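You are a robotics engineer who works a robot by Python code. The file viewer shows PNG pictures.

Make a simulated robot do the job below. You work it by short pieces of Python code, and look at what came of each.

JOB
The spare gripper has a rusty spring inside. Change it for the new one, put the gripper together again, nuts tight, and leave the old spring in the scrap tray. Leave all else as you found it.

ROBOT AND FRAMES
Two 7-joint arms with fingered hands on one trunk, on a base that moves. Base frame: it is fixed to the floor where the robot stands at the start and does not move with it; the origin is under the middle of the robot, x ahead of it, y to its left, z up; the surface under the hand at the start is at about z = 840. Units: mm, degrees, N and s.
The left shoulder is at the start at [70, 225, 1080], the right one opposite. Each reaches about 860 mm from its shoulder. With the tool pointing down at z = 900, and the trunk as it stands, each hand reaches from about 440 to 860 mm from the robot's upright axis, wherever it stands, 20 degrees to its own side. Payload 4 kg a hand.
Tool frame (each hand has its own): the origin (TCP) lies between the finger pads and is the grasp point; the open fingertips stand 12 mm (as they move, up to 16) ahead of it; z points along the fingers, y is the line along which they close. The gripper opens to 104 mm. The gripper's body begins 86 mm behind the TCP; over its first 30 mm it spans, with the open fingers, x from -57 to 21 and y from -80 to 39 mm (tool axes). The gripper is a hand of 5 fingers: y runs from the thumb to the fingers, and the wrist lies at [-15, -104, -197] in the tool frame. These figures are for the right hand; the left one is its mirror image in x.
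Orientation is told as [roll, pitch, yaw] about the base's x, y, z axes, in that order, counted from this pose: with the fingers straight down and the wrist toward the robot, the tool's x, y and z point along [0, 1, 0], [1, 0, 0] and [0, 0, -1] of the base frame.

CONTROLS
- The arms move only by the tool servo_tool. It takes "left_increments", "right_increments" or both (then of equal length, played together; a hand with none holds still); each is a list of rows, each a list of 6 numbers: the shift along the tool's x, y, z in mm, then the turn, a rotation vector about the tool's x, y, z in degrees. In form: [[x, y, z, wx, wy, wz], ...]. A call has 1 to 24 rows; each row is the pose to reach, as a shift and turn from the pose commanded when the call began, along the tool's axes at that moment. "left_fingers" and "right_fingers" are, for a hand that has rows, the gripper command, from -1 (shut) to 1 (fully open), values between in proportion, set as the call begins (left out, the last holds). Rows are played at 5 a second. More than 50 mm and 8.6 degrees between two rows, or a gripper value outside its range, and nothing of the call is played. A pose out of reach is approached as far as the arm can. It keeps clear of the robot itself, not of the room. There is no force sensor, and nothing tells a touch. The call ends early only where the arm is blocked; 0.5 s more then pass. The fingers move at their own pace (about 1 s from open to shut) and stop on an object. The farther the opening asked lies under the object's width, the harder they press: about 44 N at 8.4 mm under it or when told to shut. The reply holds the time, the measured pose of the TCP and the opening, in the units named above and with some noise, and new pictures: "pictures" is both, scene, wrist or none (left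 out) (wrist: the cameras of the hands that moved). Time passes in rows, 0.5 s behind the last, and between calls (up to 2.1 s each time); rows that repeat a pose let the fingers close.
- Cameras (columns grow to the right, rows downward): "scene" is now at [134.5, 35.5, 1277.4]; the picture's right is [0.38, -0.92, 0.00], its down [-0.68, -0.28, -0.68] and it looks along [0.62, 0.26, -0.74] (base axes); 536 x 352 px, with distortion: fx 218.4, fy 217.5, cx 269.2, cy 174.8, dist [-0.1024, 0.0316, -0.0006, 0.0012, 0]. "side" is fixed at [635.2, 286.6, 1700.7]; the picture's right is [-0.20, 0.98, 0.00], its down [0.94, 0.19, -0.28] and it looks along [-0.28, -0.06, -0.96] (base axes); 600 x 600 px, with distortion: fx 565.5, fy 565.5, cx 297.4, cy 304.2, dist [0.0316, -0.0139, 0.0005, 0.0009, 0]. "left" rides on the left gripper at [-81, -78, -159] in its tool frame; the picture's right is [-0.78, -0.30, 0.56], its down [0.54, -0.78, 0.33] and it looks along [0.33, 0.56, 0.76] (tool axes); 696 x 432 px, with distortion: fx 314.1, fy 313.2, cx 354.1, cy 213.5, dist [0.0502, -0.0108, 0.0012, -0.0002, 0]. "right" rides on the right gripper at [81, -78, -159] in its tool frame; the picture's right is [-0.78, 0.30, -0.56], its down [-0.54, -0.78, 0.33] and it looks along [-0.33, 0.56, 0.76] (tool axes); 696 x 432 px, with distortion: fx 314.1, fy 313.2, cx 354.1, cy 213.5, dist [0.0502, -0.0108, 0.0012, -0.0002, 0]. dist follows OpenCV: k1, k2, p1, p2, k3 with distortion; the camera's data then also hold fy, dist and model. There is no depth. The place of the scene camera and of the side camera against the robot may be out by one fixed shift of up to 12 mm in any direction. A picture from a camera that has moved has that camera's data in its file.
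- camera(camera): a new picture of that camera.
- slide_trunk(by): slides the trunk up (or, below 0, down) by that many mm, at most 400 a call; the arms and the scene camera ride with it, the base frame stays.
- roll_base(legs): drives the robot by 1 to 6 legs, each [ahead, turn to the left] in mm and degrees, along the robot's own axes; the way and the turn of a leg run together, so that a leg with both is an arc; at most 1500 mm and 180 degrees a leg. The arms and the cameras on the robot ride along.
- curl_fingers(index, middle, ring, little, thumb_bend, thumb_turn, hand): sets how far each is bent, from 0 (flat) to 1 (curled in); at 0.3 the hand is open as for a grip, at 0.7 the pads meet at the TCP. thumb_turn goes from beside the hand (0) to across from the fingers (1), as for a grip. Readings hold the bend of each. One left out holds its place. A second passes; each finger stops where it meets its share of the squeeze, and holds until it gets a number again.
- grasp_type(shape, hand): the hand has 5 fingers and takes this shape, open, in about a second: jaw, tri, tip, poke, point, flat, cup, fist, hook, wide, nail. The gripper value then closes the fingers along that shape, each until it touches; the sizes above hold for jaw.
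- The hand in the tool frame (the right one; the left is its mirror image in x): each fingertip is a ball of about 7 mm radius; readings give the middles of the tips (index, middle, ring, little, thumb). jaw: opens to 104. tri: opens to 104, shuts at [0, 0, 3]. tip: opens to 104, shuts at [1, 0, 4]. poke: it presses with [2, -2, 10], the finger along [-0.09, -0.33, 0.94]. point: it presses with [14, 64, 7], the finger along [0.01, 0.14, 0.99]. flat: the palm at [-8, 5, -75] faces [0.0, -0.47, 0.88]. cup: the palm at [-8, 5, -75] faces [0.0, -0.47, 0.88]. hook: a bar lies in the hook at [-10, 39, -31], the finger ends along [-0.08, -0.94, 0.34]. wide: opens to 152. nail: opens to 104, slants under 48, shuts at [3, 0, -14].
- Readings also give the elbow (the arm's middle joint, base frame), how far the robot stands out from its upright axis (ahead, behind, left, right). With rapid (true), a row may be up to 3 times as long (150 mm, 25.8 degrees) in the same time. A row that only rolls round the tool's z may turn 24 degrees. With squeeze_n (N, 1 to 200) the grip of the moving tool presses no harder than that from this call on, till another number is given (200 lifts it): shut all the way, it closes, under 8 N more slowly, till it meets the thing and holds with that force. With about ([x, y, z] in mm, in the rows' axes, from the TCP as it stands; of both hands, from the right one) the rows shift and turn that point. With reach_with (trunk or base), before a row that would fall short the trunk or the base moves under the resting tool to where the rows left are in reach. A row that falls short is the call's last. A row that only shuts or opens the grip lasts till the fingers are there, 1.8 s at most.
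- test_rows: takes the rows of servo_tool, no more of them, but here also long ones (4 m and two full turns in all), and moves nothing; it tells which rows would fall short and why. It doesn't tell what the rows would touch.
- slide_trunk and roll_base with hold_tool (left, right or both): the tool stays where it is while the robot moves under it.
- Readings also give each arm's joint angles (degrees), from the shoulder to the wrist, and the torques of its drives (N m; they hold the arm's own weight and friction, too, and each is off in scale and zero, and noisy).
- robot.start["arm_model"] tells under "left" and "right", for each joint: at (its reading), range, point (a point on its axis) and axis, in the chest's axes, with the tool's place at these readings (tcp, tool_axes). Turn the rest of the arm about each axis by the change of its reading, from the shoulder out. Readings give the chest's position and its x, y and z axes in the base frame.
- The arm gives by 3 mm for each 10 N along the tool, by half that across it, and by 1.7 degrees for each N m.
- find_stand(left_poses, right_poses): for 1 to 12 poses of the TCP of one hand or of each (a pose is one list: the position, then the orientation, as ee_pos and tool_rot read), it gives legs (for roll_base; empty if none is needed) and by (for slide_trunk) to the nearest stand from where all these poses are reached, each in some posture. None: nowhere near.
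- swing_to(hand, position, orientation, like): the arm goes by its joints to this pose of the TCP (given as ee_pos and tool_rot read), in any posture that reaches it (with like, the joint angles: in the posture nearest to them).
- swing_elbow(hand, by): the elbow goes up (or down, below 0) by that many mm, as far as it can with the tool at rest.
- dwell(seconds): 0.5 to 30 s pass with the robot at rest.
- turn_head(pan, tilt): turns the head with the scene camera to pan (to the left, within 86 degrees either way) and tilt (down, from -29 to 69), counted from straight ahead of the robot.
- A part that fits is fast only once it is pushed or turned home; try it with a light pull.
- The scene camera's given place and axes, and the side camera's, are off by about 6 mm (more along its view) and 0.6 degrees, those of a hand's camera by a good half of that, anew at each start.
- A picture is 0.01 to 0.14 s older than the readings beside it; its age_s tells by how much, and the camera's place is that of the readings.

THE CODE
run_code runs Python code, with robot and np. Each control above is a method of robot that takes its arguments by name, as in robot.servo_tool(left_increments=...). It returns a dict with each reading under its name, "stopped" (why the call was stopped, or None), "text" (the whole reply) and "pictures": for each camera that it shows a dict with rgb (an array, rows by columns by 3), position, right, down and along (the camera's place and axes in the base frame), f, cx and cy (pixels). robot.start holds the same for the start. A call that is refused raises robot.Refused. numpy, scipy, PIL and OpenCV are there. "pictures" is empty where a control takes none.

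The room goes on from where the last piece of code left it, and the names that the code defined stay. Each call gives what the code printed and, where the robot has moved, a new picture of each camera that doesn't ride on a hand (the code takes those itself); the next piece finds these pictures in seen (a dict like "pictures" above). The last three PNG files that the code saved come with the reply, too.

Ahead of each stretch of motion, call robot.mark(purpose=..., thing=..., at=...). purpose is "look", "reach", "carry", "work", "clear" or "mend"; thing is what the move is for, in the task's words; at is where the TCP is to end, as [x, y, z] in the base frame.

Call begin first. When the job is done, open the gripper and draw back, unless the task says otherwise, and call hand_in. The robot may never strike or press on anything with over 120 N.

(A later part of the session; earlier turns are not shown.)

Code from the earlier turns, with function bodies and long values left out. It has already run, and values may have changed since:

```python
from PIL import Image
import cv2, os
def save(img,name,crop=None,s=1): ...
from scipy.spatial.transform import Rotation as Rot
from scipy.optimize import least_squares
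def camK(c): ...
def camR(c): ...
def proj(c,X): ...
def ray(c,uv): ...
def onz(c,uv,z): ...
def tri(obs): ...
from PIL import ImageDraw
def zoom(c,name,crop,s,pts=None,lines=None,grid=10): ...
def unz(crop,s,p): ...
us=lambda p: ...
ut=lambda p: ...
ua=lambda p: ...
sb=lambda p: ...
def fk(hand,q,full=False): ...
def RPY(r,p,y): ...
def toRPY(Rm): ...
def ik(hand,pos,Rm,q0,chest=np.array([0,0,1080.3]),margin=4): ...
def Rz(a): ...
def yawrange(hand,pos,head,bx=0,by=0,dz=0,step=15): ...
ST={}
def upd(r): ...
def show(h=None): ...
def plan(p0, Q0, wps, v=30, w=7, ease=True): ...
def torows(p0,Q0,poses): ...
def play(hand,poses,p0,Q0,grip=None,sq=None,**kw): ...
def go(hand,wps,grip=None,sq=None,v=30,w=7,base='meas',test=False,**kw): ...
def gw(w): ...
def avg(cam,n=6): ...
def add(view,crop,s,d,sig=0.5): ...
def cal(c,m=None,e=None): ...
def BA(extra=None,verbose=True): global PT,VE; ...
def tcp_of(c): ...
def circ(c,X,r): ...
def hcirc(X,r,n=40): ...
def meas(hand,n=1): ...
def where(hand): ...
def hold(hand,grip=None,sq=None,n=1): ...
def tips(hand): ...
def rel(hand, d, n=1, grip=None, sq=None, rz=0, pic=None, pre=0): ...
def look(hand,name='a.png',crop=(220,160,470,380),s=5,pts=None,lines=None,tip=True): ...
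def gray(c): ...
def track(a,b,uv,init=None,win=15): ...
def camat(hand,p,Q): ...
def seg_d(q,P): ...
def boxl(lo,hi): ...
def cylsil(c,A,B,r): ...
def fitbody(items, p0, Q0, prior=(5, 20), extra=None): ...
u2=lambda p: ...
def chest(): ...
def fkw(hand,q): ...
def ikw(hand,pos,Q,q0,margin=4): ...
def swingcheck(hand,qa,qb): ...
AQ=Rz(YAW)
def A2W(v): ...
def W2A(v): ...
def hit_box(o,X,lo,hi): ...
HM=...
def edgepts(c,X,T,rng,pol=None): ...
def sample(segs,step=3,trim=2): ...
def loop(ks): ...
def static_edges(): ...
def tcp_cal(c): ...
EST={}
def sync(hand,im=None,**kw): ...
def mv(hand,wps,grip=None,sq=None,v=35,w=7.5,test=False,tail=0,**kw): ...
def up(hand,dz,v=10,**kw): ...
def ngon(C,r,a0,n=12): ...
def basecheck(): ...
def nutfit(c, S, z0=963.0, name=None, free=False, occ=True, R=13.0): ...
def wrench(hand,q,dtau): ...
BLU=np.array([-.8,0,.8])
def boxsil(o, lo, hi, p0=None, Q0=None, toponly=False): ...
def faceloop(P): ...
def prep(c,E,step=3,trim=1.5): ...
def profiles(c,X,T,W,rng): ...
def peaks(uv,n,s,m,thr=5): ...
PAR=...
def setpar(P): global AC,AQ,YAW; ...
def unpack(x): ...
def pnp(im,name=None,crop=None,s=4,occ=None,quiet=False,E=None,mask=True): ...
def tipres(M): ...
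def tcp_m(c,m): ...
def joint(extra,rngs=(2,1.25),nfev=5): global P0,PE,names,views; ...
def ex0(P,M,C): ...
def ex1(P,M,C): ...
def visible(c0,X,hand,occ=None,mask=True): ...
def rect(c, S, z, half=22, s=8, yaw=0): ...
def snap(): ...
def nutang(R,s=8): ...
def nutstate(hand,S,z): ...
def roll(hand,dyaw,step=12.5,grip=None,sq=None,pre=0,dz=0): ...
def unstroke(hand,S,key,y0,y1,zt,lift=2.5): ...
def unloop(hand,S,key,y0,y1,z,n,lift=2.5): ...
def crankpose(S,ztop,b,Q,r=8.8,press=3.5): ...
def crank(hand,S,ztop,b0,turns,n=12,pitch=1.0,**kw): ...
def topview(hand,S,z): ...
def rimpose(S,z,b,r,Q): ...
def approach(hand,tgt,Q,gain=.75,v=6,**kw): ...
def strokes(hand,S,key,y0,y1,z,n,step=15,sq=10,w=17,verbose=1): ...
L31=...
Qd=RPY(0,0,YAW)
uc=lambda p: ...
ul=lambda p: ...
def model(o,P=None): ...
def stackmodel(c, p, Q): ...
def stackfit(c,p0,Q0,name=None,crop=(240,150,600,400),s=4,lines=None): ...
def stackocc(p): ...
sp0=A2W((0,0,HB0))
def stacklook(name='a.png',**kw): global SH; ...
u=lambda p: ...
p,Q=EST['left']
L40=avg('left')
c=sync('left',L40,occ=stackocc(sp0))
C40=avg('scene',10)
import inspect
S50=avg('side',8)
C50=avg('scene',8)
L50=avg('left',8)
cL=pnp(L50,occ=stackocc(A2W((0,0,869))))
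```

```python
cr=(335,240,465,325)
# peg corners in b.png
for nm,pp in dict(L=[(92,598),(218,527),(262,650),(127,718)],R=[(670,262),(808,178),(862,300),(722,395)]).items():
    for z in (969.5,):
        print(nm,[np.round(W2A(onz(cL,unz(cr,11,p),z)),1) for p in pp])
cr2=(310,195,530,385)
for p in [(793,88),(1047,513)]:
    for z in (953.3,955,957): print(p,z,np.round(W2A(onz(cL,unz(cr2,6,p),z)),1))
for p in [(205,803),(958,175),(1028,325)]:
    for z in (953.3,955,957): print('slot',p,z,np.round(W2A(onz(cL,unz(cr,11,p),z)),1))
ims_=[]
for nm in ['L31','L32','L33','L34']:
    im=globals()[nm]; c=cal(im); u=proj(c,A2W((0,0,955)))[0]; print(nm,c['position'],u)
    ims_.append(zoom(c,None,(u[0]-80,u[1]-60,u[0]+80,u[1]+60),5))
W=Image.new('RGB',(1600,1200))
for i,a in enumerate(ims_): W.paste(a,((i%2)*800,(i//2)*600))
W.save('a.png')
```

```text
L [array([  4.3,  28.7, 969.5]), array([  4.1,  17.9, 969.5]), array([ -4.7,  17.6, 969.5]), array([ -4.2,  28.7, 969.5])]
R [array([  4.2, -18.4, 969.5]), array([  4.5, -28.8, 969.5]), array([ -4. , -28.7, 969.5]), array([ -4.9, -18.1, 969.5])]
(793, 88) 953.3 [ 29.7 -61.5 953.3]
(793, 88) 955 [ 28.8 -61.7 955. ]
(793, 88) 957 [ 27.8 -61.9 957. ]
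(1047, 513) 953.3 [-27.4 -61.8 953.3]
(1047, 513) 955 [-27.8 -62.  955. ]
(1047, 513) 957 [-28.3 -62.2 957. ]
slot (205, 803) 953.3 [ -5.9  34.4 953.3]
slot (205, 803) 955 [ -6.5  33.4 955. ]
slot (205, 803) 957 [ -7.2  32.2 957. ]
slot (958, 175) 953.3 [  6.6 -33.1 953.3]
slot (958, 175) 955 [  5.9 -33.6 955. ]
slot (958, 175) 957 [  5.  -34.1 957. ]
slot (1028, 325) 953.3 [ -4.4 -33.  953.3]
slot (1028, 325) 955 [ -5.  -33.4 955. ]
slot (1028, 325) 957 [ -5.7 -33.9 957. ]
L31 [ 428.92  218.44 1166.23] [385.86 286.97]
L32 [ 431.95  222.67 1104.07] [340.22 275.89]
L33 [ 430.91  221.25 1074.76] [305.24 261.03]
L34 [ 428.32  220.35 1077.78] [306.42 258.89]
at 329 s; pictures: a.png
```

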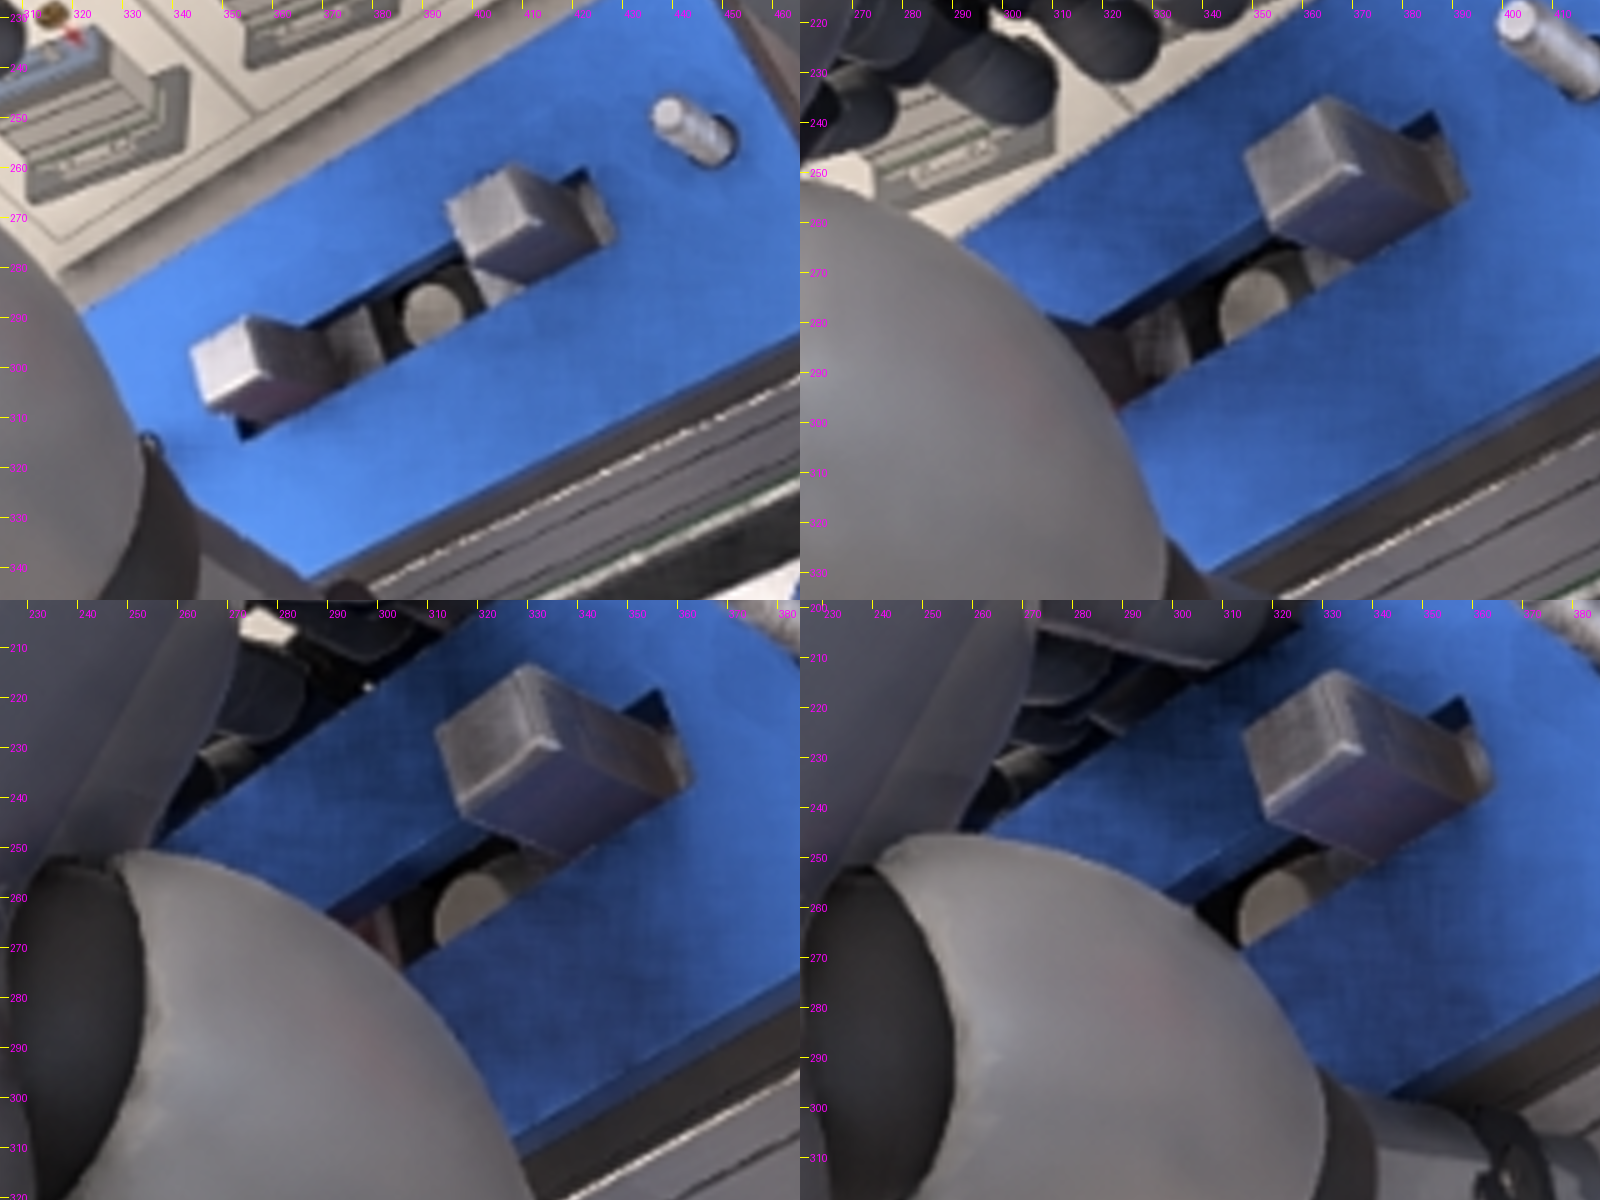

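```python
def hmask(c,X):
    hand=c['cam'];uv=proj(c,X);H,Wd=c['rgb'].shape[:2]
    v=(uv[:,0]>8)&(uv[:,0]<Wd-9)&(uv[:,1]>8)&(uv[:,1]<H-9)
    if hand in HM: v&=np.array([cv2.pointPolygonTest(HM[hand].astype(np.float32),(float(a),float(b)),False)<0 for a,b in uv])
    return v
def edgefit(cs,EE,p0,Q0,prior=(3,3,3,2,2,2),rngs=(5,2.5,1.25),step=2.5,thr=3,label='',mask=True,quiet=False):
    # EE(c,p,Q): list of edges (a,b,inside,weights). Rigid pose of a part from its edges in one or more calibrated pictures
    cs=cs if isinstance(cs,list) else [cs];p,Q=p0,Q0;x=np.zeros(6);pr=np.array(prior,float)
    pose=lambda x:(p0+x[:3],Rot.from_rotvec(np.radians(x[3:])).as_matrix()@Q0)
    for rng in rngs:
        D=[]
        for c in cs:
            X,T,Wc,I=prep(c,EE(c,p,Q),step,1.0);vis=hmask(c,X) if mask else np.ones(len(X),bool)
            X,T,Wc=X[vis],T[vis],Wc[vis];uv,n,ss,m=profiles(c,X,T,Wc,rng);q,ok=peaks(uv,n,ss,m,thr);D.append((c,((X-p)@Q)[ok],q[ok],n[ok]))
        def f(x,raw=False):
            pp,QQ=pose(x);e=np.concatenate([((proj(c,pp+Xl@QQ.T)-q)*n).sum(1) for c,Xl,q,n in D]);k=.3*rng
            if raw: return e
            return np.r_[np.sign(e)*np.sqrt(np.log1p((e/k)**2))*.6,x/pr]
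        sol=least_squares(f,x);x=sol.x;p,Q=pose(x)
    sd=np.sqrt(np.diag(np.linalg.inv(sol.jac.T@sol.jac)));e=f(x,True)
    if not quiet: print(label,'p',p,'asm',W2A(p),'rot',Rot.from_matrix(AQ.T@Q).as_euler('xyz',degrees=True),'n',len(e),'res',np.median(abs(e)).round(2),'sd',sd)
    return p,Q
def EEcover(c,p,Q):
    W=lambda v:p+Q@np.array(v,float)
    E=[(*e,BLU) for e in boxsil(c['position'],(-27.9,-62,-.95),(27.9,62,0),p,Q)]
    return E
pc,Qc=edgefit(cL,EEcover,A2W((0,0,955)),AQ,label='cover')
for y in(-52,52):
    for x in (-28,28): print(x,y,W2A(pc+Qc@[x,y,0]))
zoom(cL,'a.png',(310,195,530,385),6,lines=[np.array(e[:2]) for e in EEcover(cL,pc,Qc)]+[A2W((0,0,0))+L@AQ.T for L in boxl((-28,-62,930.2),(28,62,947))])
STACK=True
c31=pnp(L31);STACK=False
p_,Q_=edgefit(c31,EEcover,A2W((0,0,955)),AQ,label='cover before')
zoom(c31,'b.png',(310,195,530,385),6)
```

```text
cover p [505.63 311.32 956.27] asm [ -0.89  -0.13 956.27] rot [-2.45 -0.09  0.07] n 73 res 0.05 sd [0.64 0.24 1.91 0.85 1.31 0.27]
-28 -52 [-28.83 -52.12 958.45]
28 -52 [ 27.17 -52.05 958.54]
-28 52 [-28.94  51.79 954.  ]
28 52 [ 27.06  51.85 954.09]
pnp left n 195 / 205 med|res| 0.09 d [ 0.68 -0.32  0.14 -0.05  0.   -0.02]
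cover before p [506.21 311.08 953.96] asm [ -0.32  -0.39 953.96] rot [0.22 0.47 0.12] n 74 res 0.02 sd [0.64 0.27 1.98 0.84 1.34 0.27]
at 329 s; pictures: a.png, b.png
```

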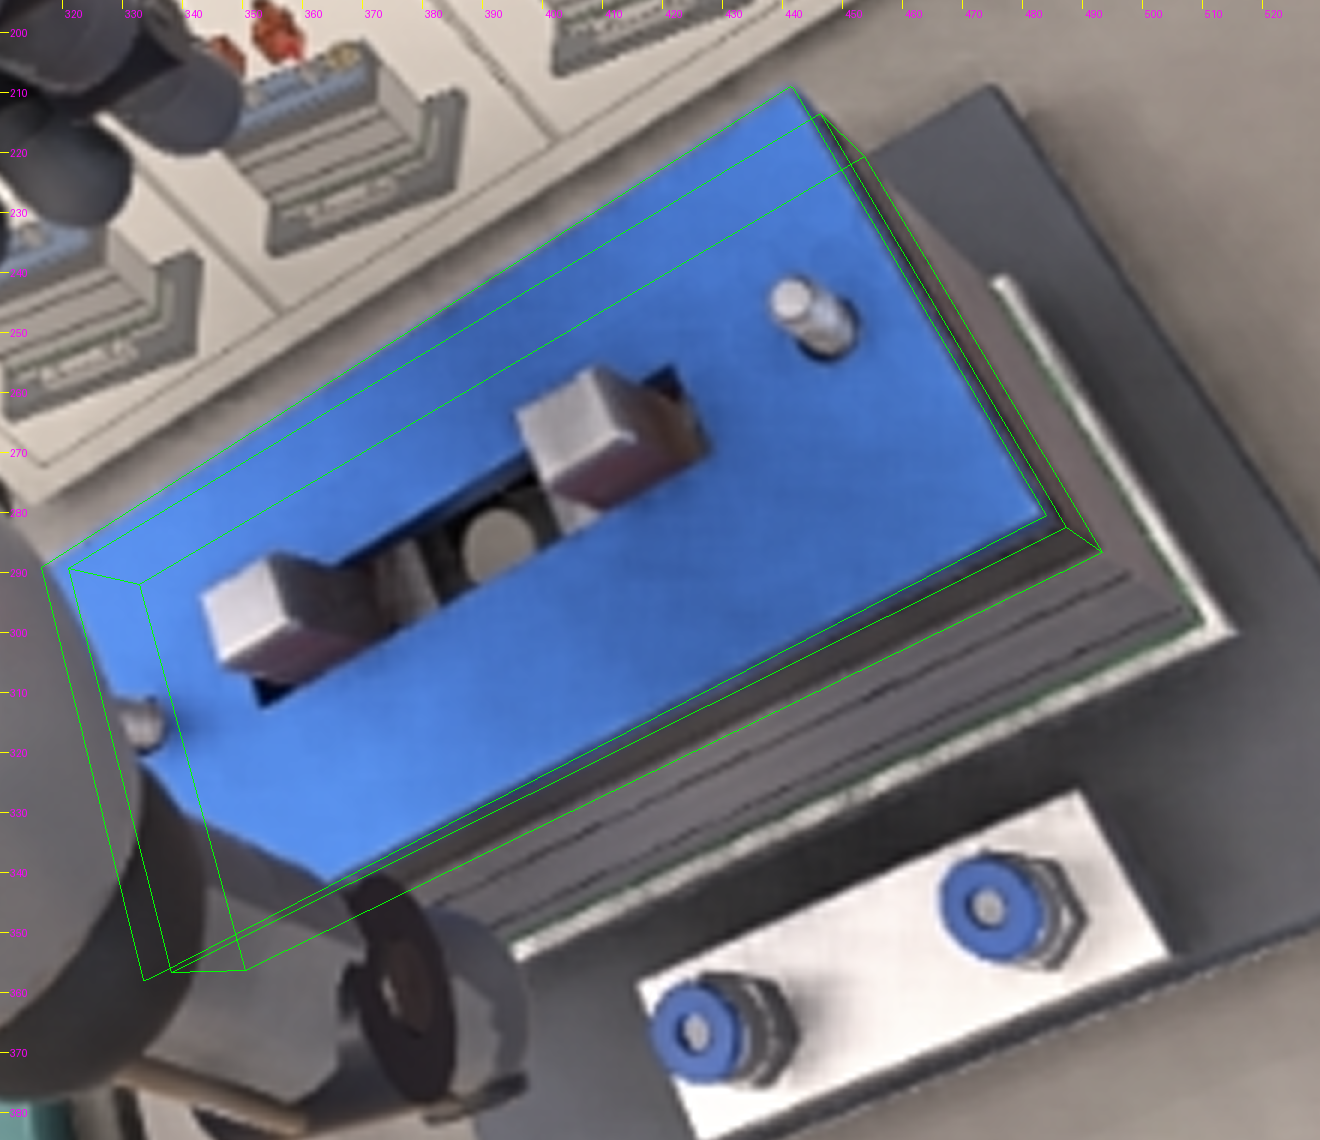

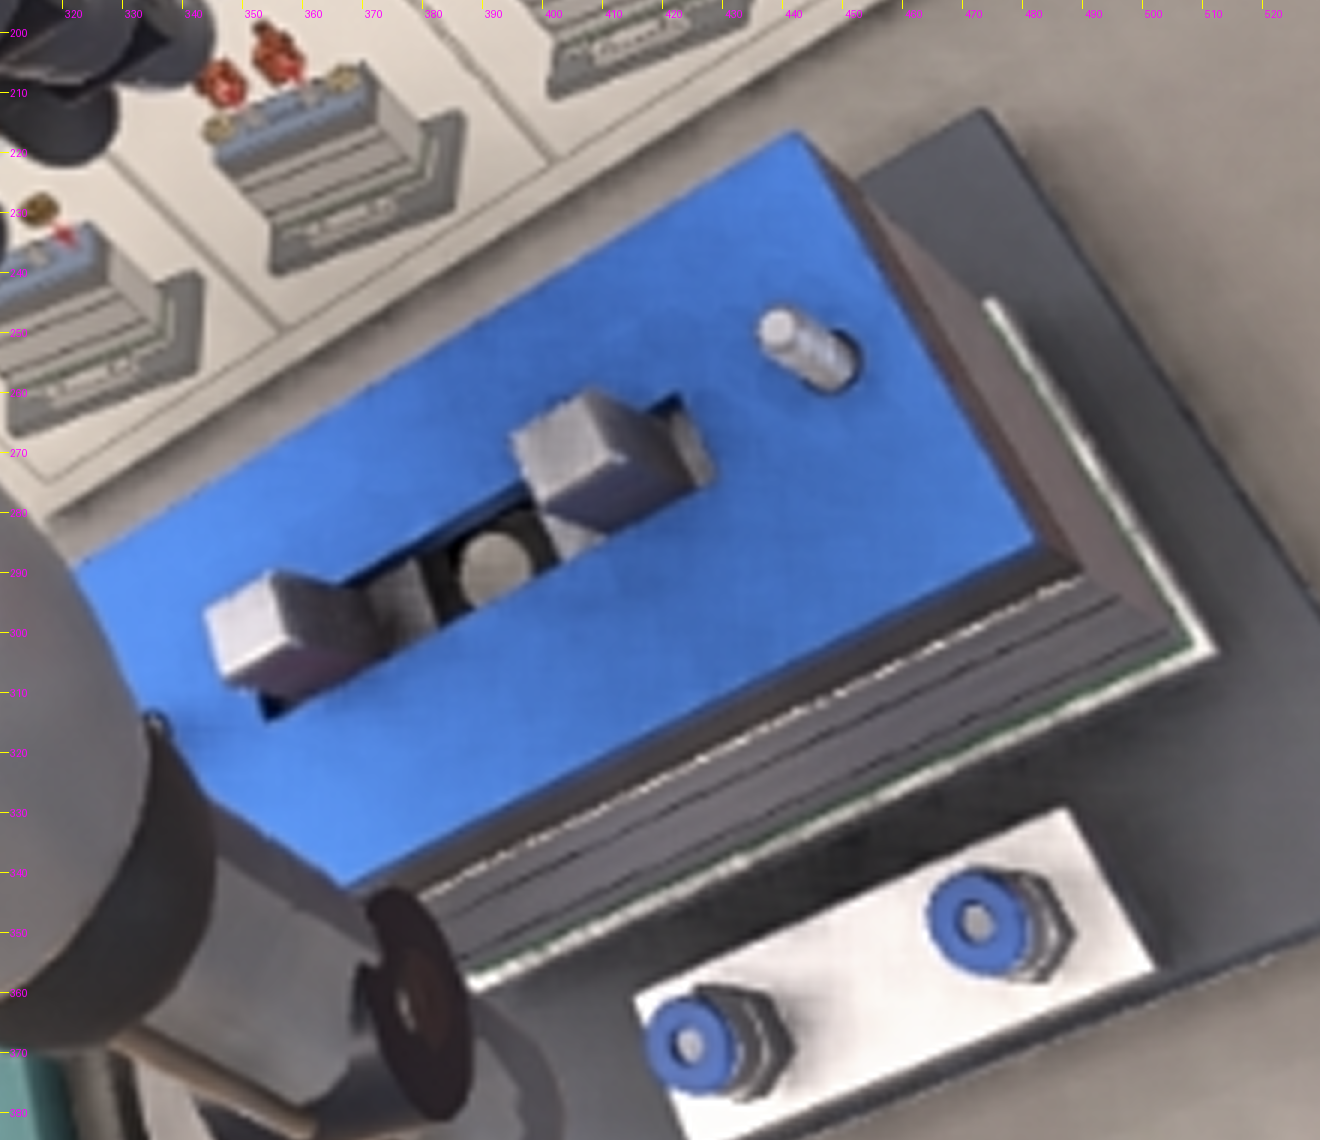

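```python
def onplane(c,uv,ax,val):
    o=W2A(c['position']);d=AQ.T@ray(c,uv);return o+d*(val-o[ax])/d[ax]
print(onplane(cL,unz(cr,11,(412,560)),1,17.3),onplane(cL,unz(cr,11,(432,640)),1,17.3))
for z in(947,945,943): print(z,onplane(cL,unz(cr,11,(482,495)),2,z),onplane(cL,unz(cr,11,(530,612)),2,z),onplane(cL,unz(cr,11,(755,485)),2,z))
print(onplane(c31,unz(cr2,6,(668,420)),1,-29.3),onplane(c31,unz(cr2,6,(693,478)),1,-29.3))
# poster: find best pictures of steps 7..12
W=Image.new('RGB',(1600,1200))
cands=[]
for nm in ['R1','R2','R3','R4','R5','L1','L2','L3','L4','L13','L14','L22','L23','L24']:
    im=globals()[nm]
    if isinstance(im,dict): cands.append((nm,im))
W=Image.new('RGB',(348*5,216*3))
for i,(nm,im) in enumerate(cands):
    a=Image.fromarray(im['rgb']).resize((348,216));ImageDraw.Draw(a).text((3,3),nm,fill=(255,255,0));W.paste(a,((i%5)*348,(i//5)*216))
W.save('a.png')
```

```text
[  5.33  17.3  944.71] [ -0.97  17.3  946.  ]
947 [  6.06   9.36 947.  ] [ -2.95   9.05 947.  ] [ -2.73  -9.68 947.  ]
945 [  6.86  10.26 945.  ] [ -2.23   9.95 945.  ] [ -2.01  -8.96 945.  ]
943 [  7.66  11.16 943.  ] [ -1.51  10.84 943.  ] [ -1.29  -8.24 943.  ]
[  6.94 -29.3  943.84] [ -1.53 -29.3  944.99]
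at 329 s; pictures: a.png
```

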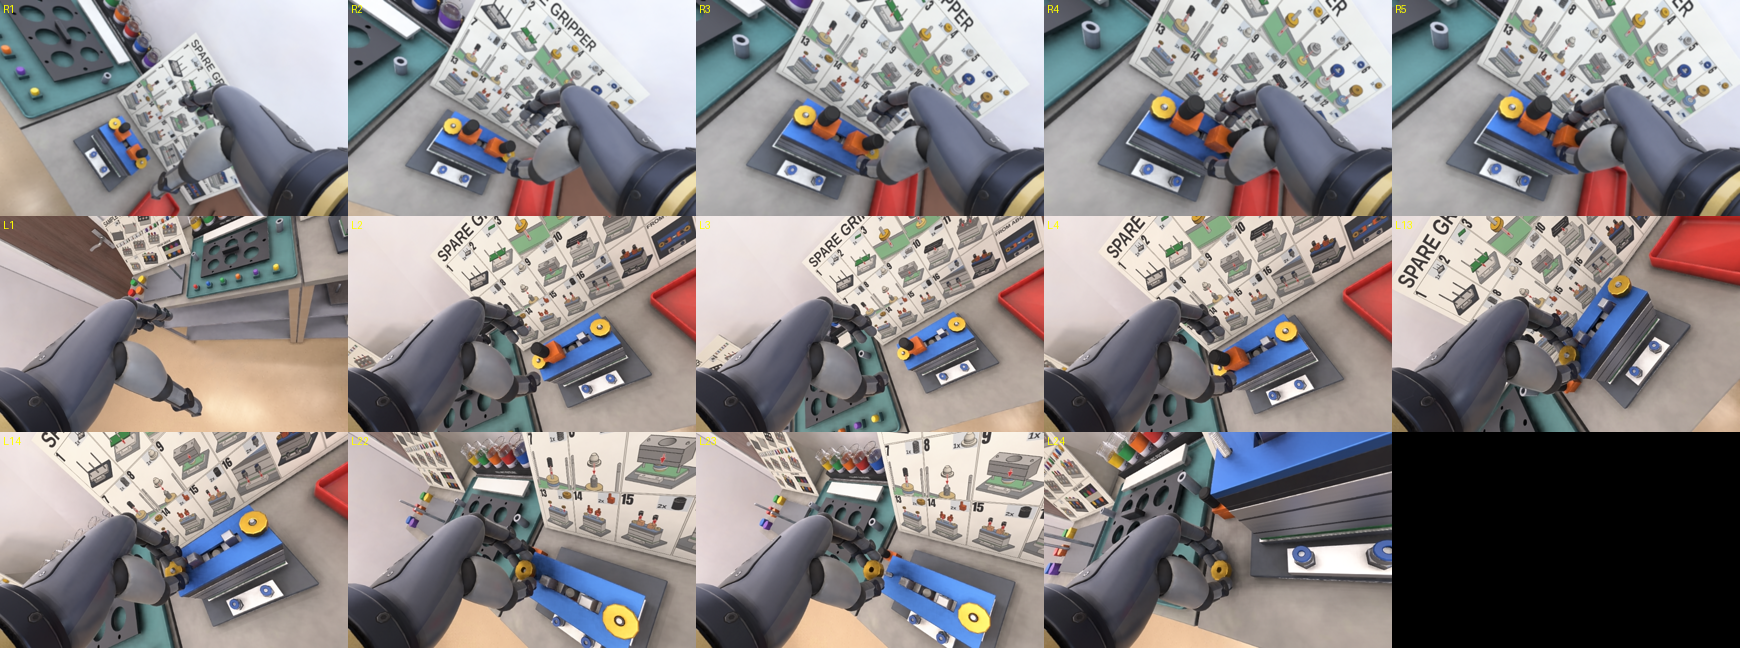

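```python
tgt=A2W((0,-1.0,943))
robot.mark(purpose='reach',thing='black plate with slides and cover',at=[float(v) for v in tgt])
upd(robot.grasp_type(shape='tri',hand='left'))
mv('left',[(A2W((0,-1.0,962)),Qd,14)],grip=gw(80))
L51=avg('left',6);OCC=stackocc(A2W((0,0,869)))
c=sync('left',L51,occ=OCC);tips('left')
zoom(c,'a.png',(200,120,560,400),4)
```

```text
left est [506.55 310.48 962.  ] [0.   0.   2.03] meas-est [ 0.11 -0.26 -2.71] [-0.43 -0.14 -0.12] w 78.9 t 330.7
pnp left n 75 / 80 med|res| 0.11 d [-0.1   0.54  0.36  0.02  0.01 -0.02]
  sync left [506.9  310.14 959.66] [-0.41 -0.13  1.89] asm [  0.34  -1.36 959.66]
tips [[-9.2, 47.3, 3.7], [9.2, 47.2, 3.7], [25.3, -7.2, -55.3], [36.2, -9.2, -61.9], [0.1, -46.8, 3.1]] w 78.9 tq [15.96, 0.97, 8.37, -1.8, -0.4, 0.65, 0.15]
at 331 s; pictures: scene, side, a.png
```

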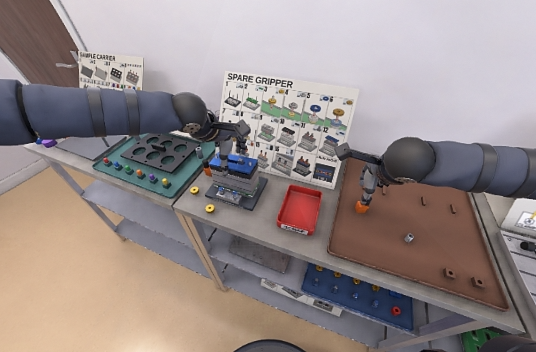

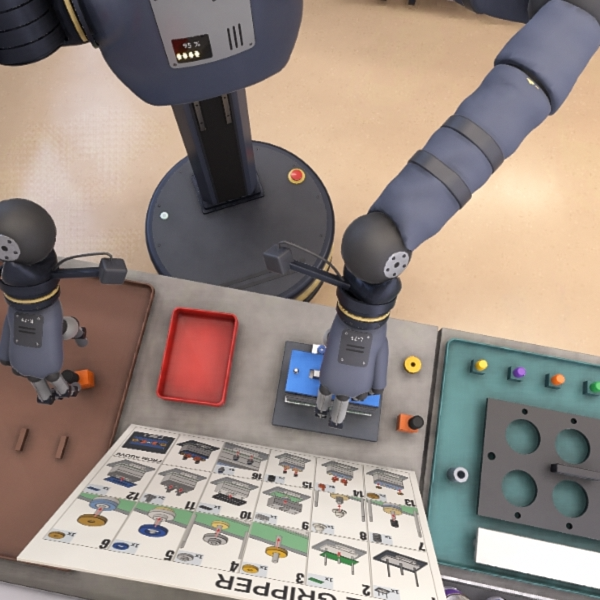

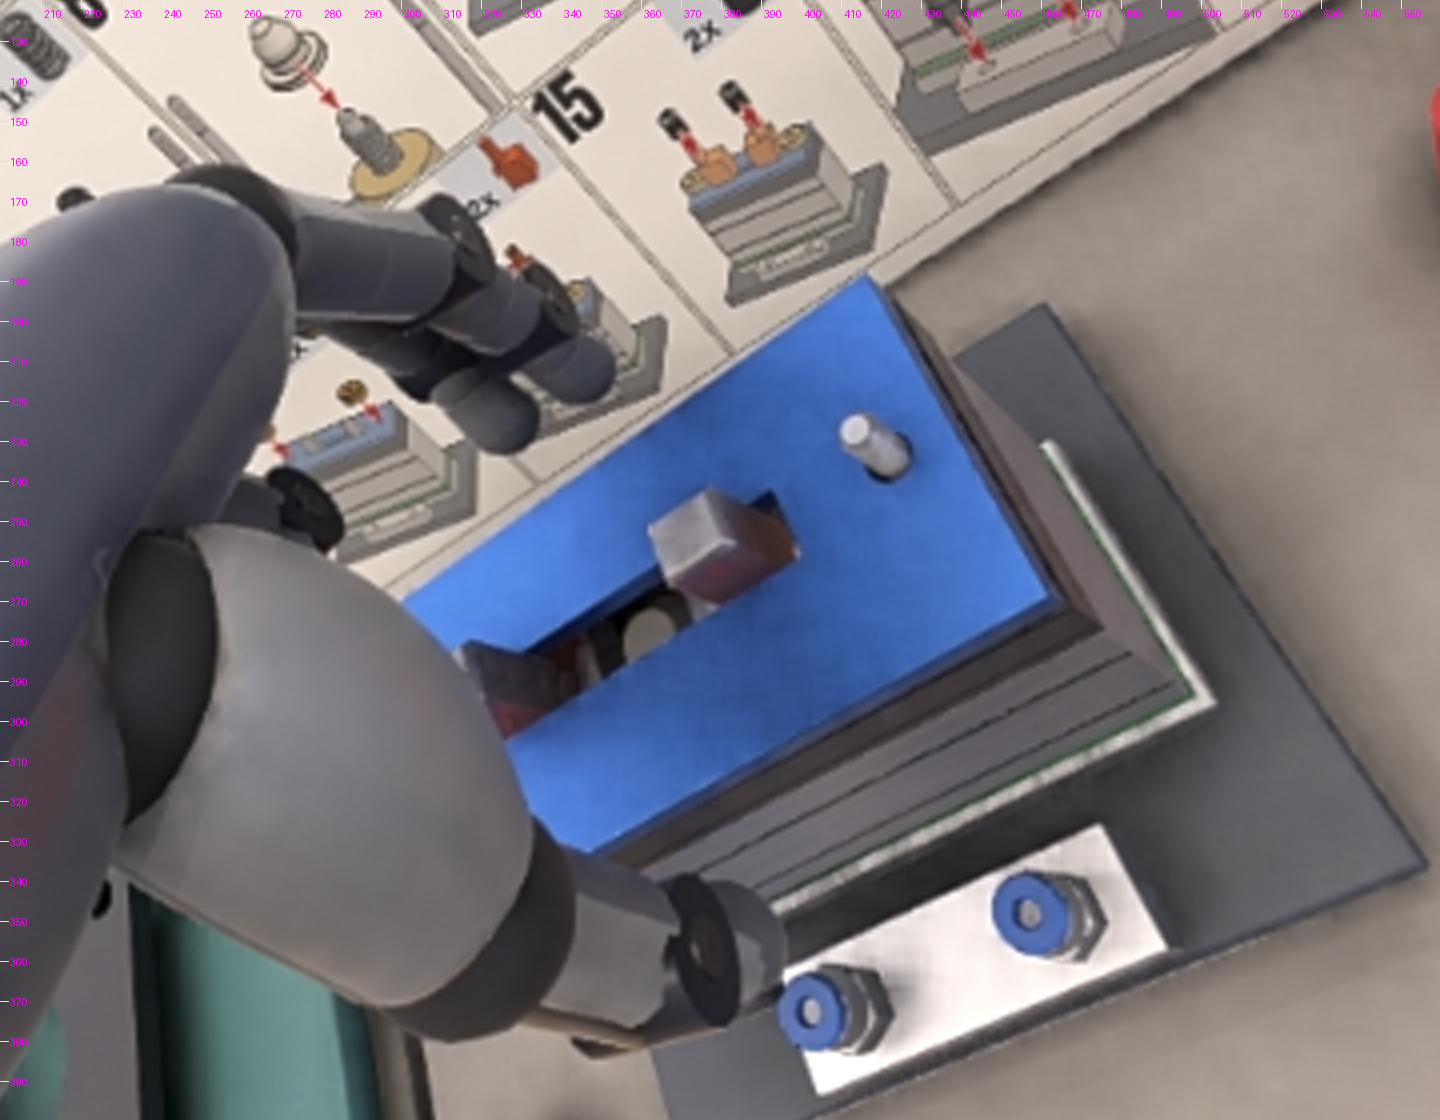

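```python
approach('left',A2W((0,0,943)),Qd,v=8,grip=gw(68))
L52=avg('left',6);c=sync('left',L52,occ=OCC);tips('left');tq0=np.array(ST['left_joint torques'])
zoom(c,'a.png',(200,120,560,400),4)
```

```text
left est [506.61 311.14 943.  ] [0.   0.   2.03] meas-est [ 0.98  0.52 -1.45] [ 0.19  0.12 -0.14] w 67.5 t 331.7
pnp left n 76 / 80 med|res| 0.09 d [-0.52 -0.05  0.67  0.01  0.01  0.  ]
  sync left [506.83 311.4  941.58] [0.2  0.13 1.89] asm [  0.31  -0.09 941.58]
tips [[-8.7, 41.0, 3.8], [9.0, 40.9, 3.9], [25.3, -7.2, -55.3], [36.2, -9.2, -61.9], [-0.2, -42.1, 2.8]] w 67.5 tq [16.29, 0.73, 8.29, -1.24, -0.48, 0.56, 0.23]
at 332 s; pictures: scene, side, a.png
```

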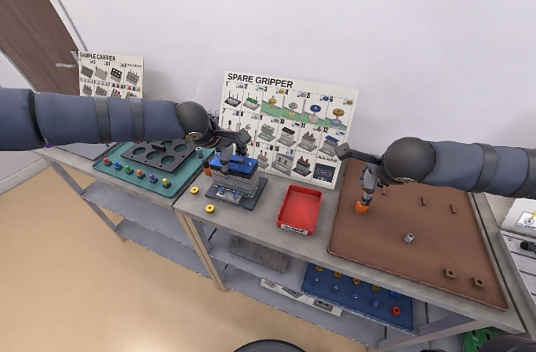

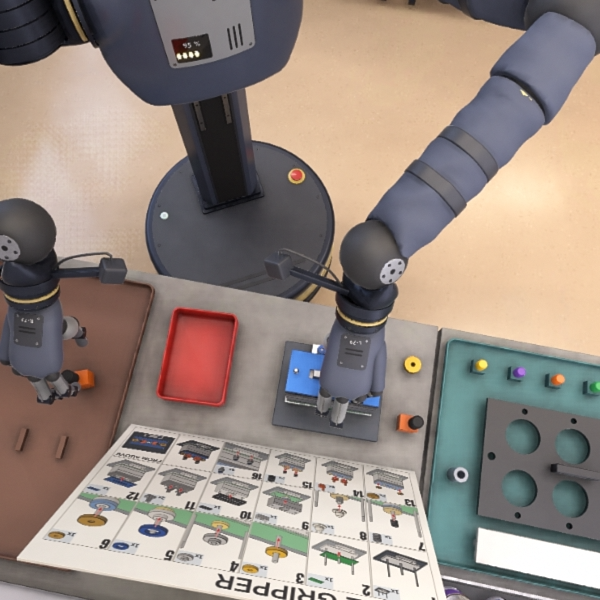

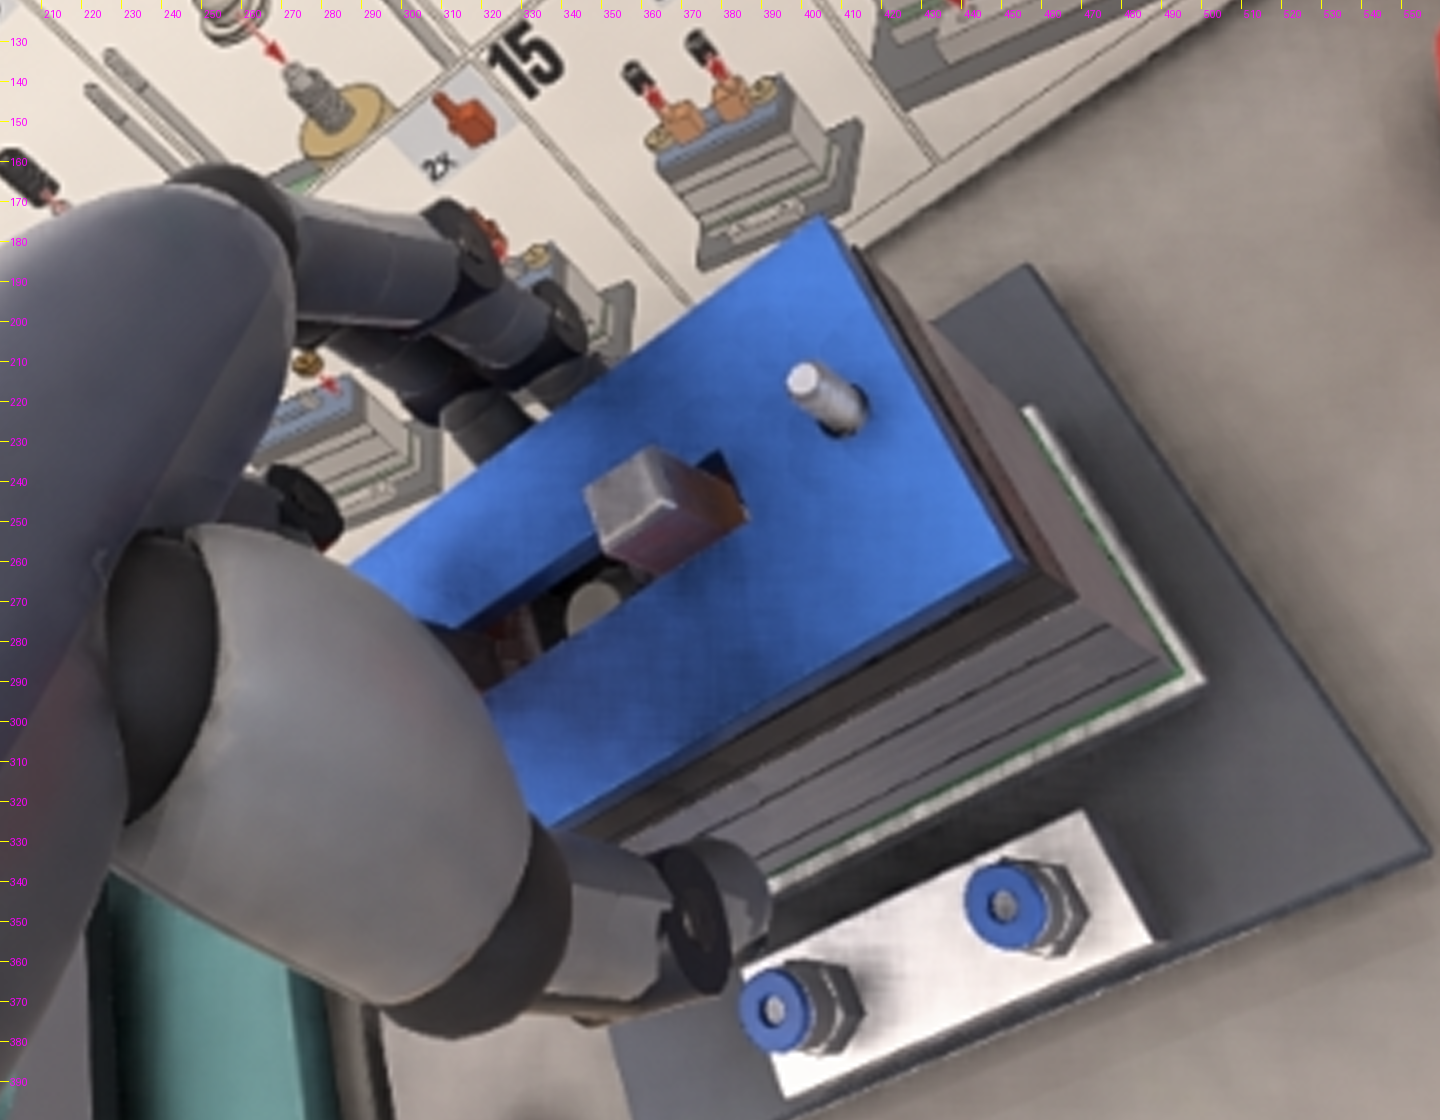

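```python
hold('left',gw(42),12,n=2)
L53=avg('left',6);c=sync('left',L53,occ=OCC);tips('left');P_sub0=EST['left'];c53=c
zoom(c,'a.png',(200,120,560,400),4)
robot.mark(purpose='carry',thing='black plate with slides and cover',at=[470,520,1005])
up('left',10,3.4)
L54=avg('left',6);c=sync('left',L54,occ=OCC);tips('left');c54=c
zoom(c,'b.png',(200,120,560,400),4)
pc,Qc=edgefit(c,EEcover,A2W((0,0,962)),AQ,label='cover',rngs=(8,5,2.5,1.25))
```

```text
pnp left n 77 / 80 med|res| 0.08 d [-0.47 -0.06  0.74  0.01  0.01  0.  ]
  sync left [507.1  311.28 941.85] [0.21 0.06 1.86] asm [  0.58  -0.22 941.85]
tips [[-9.4, 32.8, 3.5], [9.1, 32.6, 3.3], [24.9, -7.3, -62.0], [36.4, -8.1, -67.5], [0.0, -33.1, 3.1]] w 50.7 tq [15.89, 0.57, 8.71, -1.79, -0.4, 0.48, 0.26]
left est [507.1  311.28 951.85] [0.21 0.06 1.86] meas-est [ 0.26  1.36 -0.77] [-0.1   0.08 -0.05] w 49.9 t 334.0
pnp left n 76 / 79 med|res| 0.06 d [-0.4  -1.19 -0.82 -0.02  0.02 -0.  ]
  sync left [506.79 311.84 950.78] [0.09 0.16 1.8 ] asm [  0.29   0.35 950.78]
tips [[-9.4, 32.8, 3.5], [8.9, 32.8, 3.7], [25.4, -5.4, -66.1], [37.4, -4.5, -69.6], [0.0, -33.1, 3.1]] w 49.9 tq [17.59, 0.46, 9.92, -2.18, -0.51, 0.55, 0.19]
cover p [505.85 311.26 961.42] asm [ -0.68  -0.2  961.42] rot [ 0.48  0.42 -0.12] n 56 res 0.03 sd [0.29 0.16 0.47 0.54 0.59 0.17]
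at 334 s; pictures: scene, side, a.png, b.png
```

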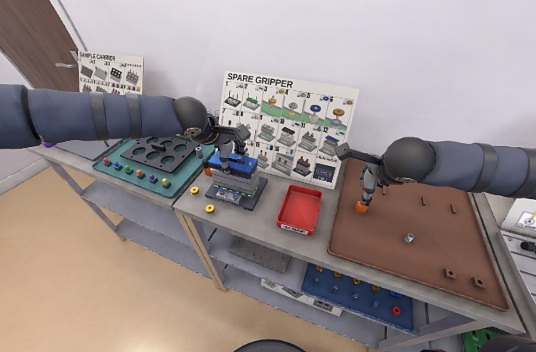

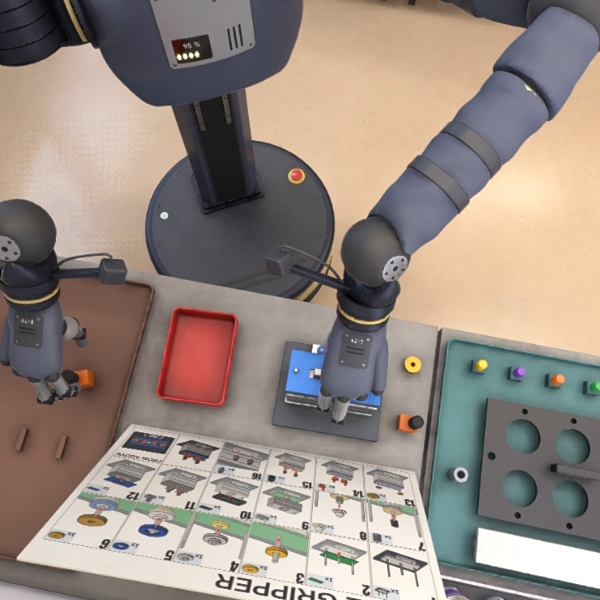

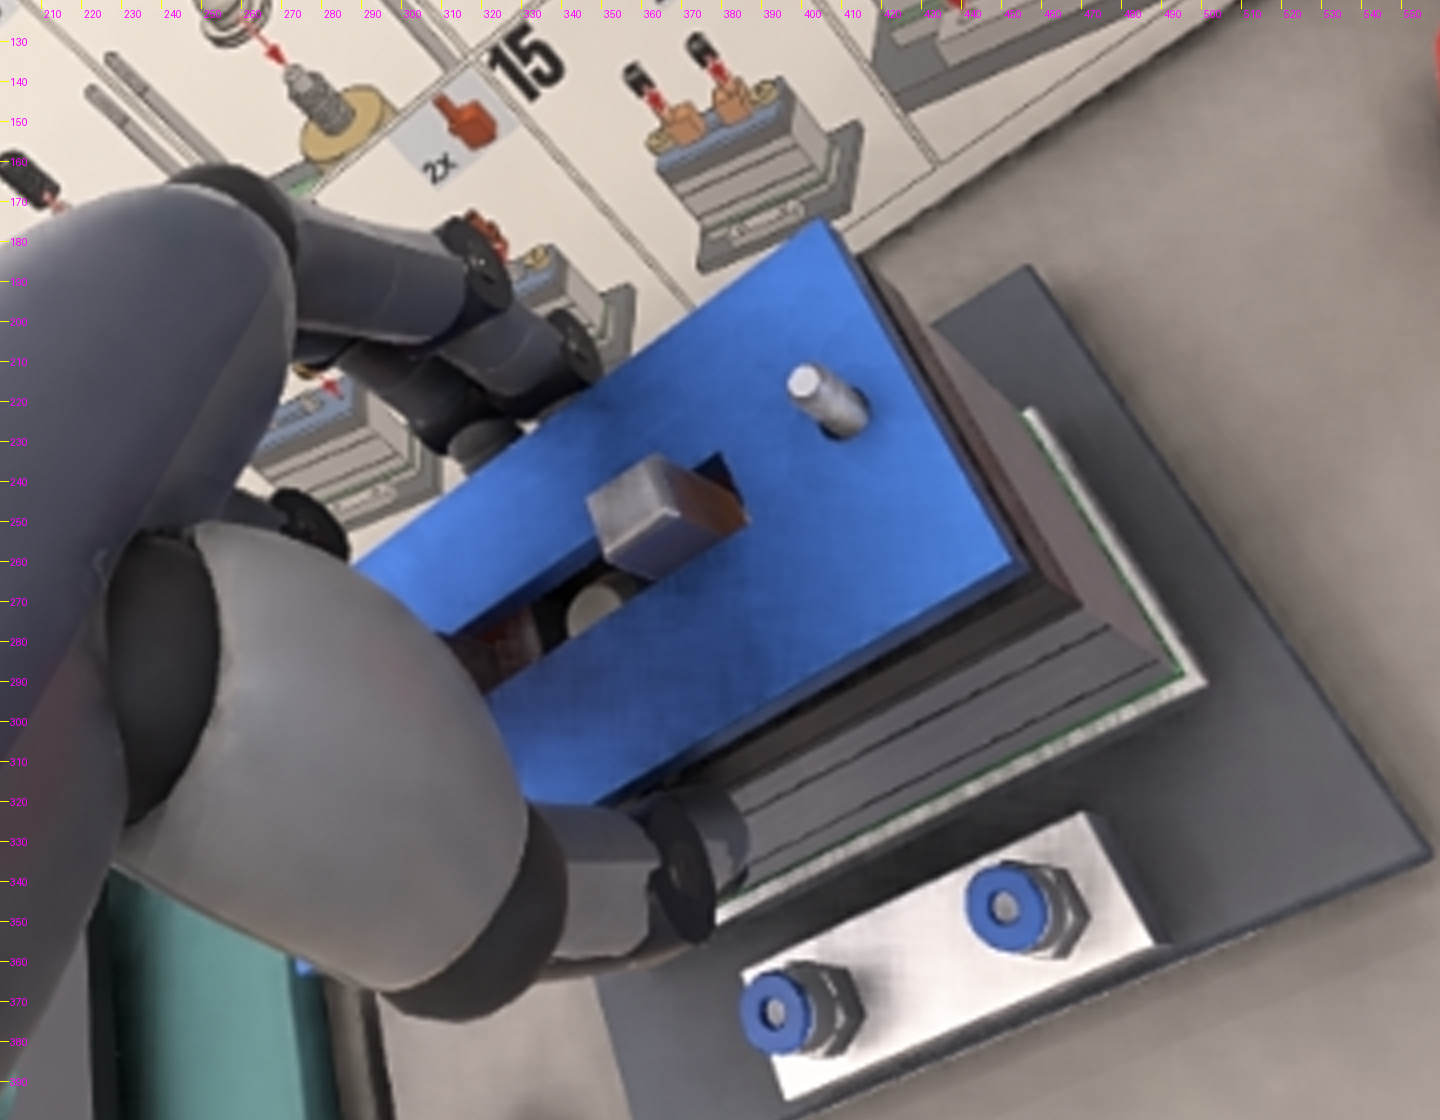

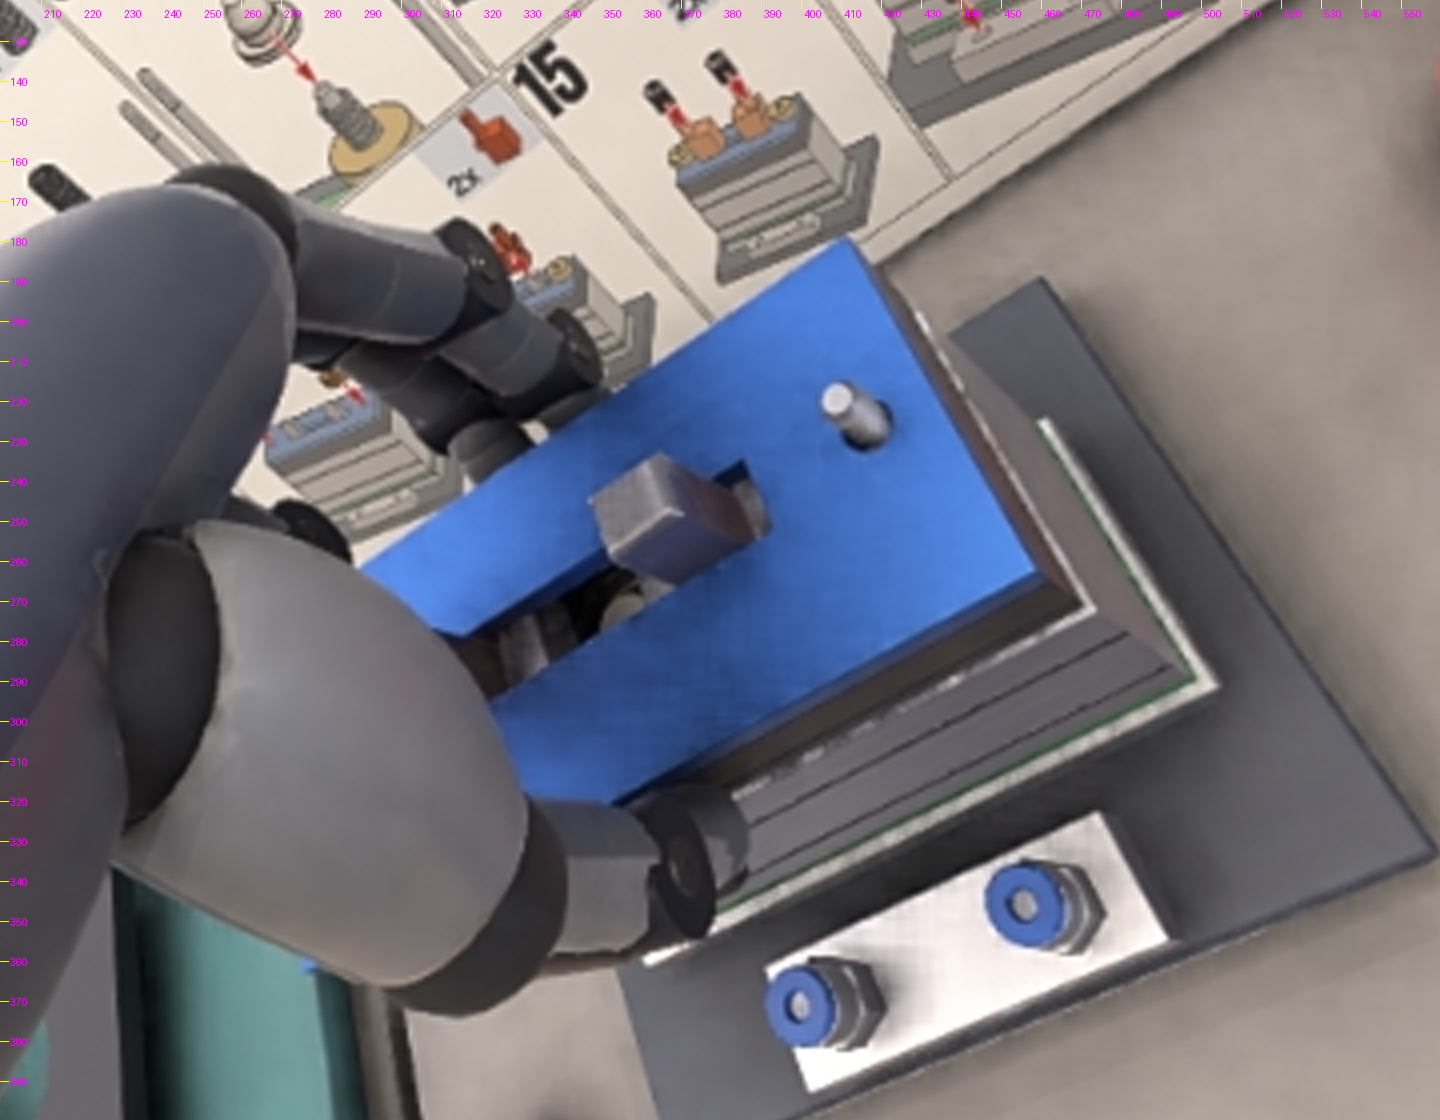

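```python
p,Q=EST['left']
mv('left',[(p+[0.2,-.3,35],Q,5),(p+[0.2,-.3,55],Q,10)])
L55=avg('left',6);c=sync('left',L55,occ=OCC+[((-32,-66,985),(32,66,1025))]);tips('left');c55=c
zoom(c,'a.png',(200,120,560,420),4)
pc,Qc=edgefit(c,EEcover,EST['left'][0]+[-.9,-.5,10.6],AQ,label='cover')
pt,Qt=EST['left'];COVin=(Qt.T@(pc-pt),Qt.T@Qc);print(COVin[0]);show()
```

```text
left est [ 506.99  311.54 1005.78] [0.09 0.16 1.8 ] meas-est [ 1.57 -0.01  4.1 ] [ 0.04 -0.06  0.1 ] w 50.2 t 336.4
pnp left n 81 / 81 med|res| 0.07 d [-0.94  0.27 -0.01  0.01  0.02  0.  ]
  sync left [ 507.81  310.89 1009.63] [0.14 0.12 1.9 ] asm [   1.27   -0.63 1009.63]
tips [[-9.4, 32.8, 3.5], [8.9, 32.8, 3.7], [25.4, -5.4, -66.1], [37.4, -4.5, -69.6], [0.0, -33.1, 3.1]] w 50.2 tq [17.46, 1.47, 9.4, -2.75, -0.66, 1.02, 0.25]
cover p [ 506.45  310.26 1020.29] asm [  -0.11   -1.22 1020.29] rot [0.41 0.35 0.06] n 57 res 0.04 sd [0.32 0.17 0.5  0.55 0.62 0.18]
[ -0.57  -1.41 -10.67]
left pos [508.3, 312.5, 1010.1] rot [0.2, 0.1, 1.7] w 50.2 tri q [115.9, 23.4, -113.7, 93.4, 86.4, -48.4, 47.2]
right pos [553.0, -39.1, 932.1] rot [0.1, 0.0, 1.9] w 47.4 tri q [109.9, 70.9, -114.8, 132.8, -126.8, 82.1, -85.9]
t 336.4 stopped None
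at 336 s; pictures: scene, side, a.png
```

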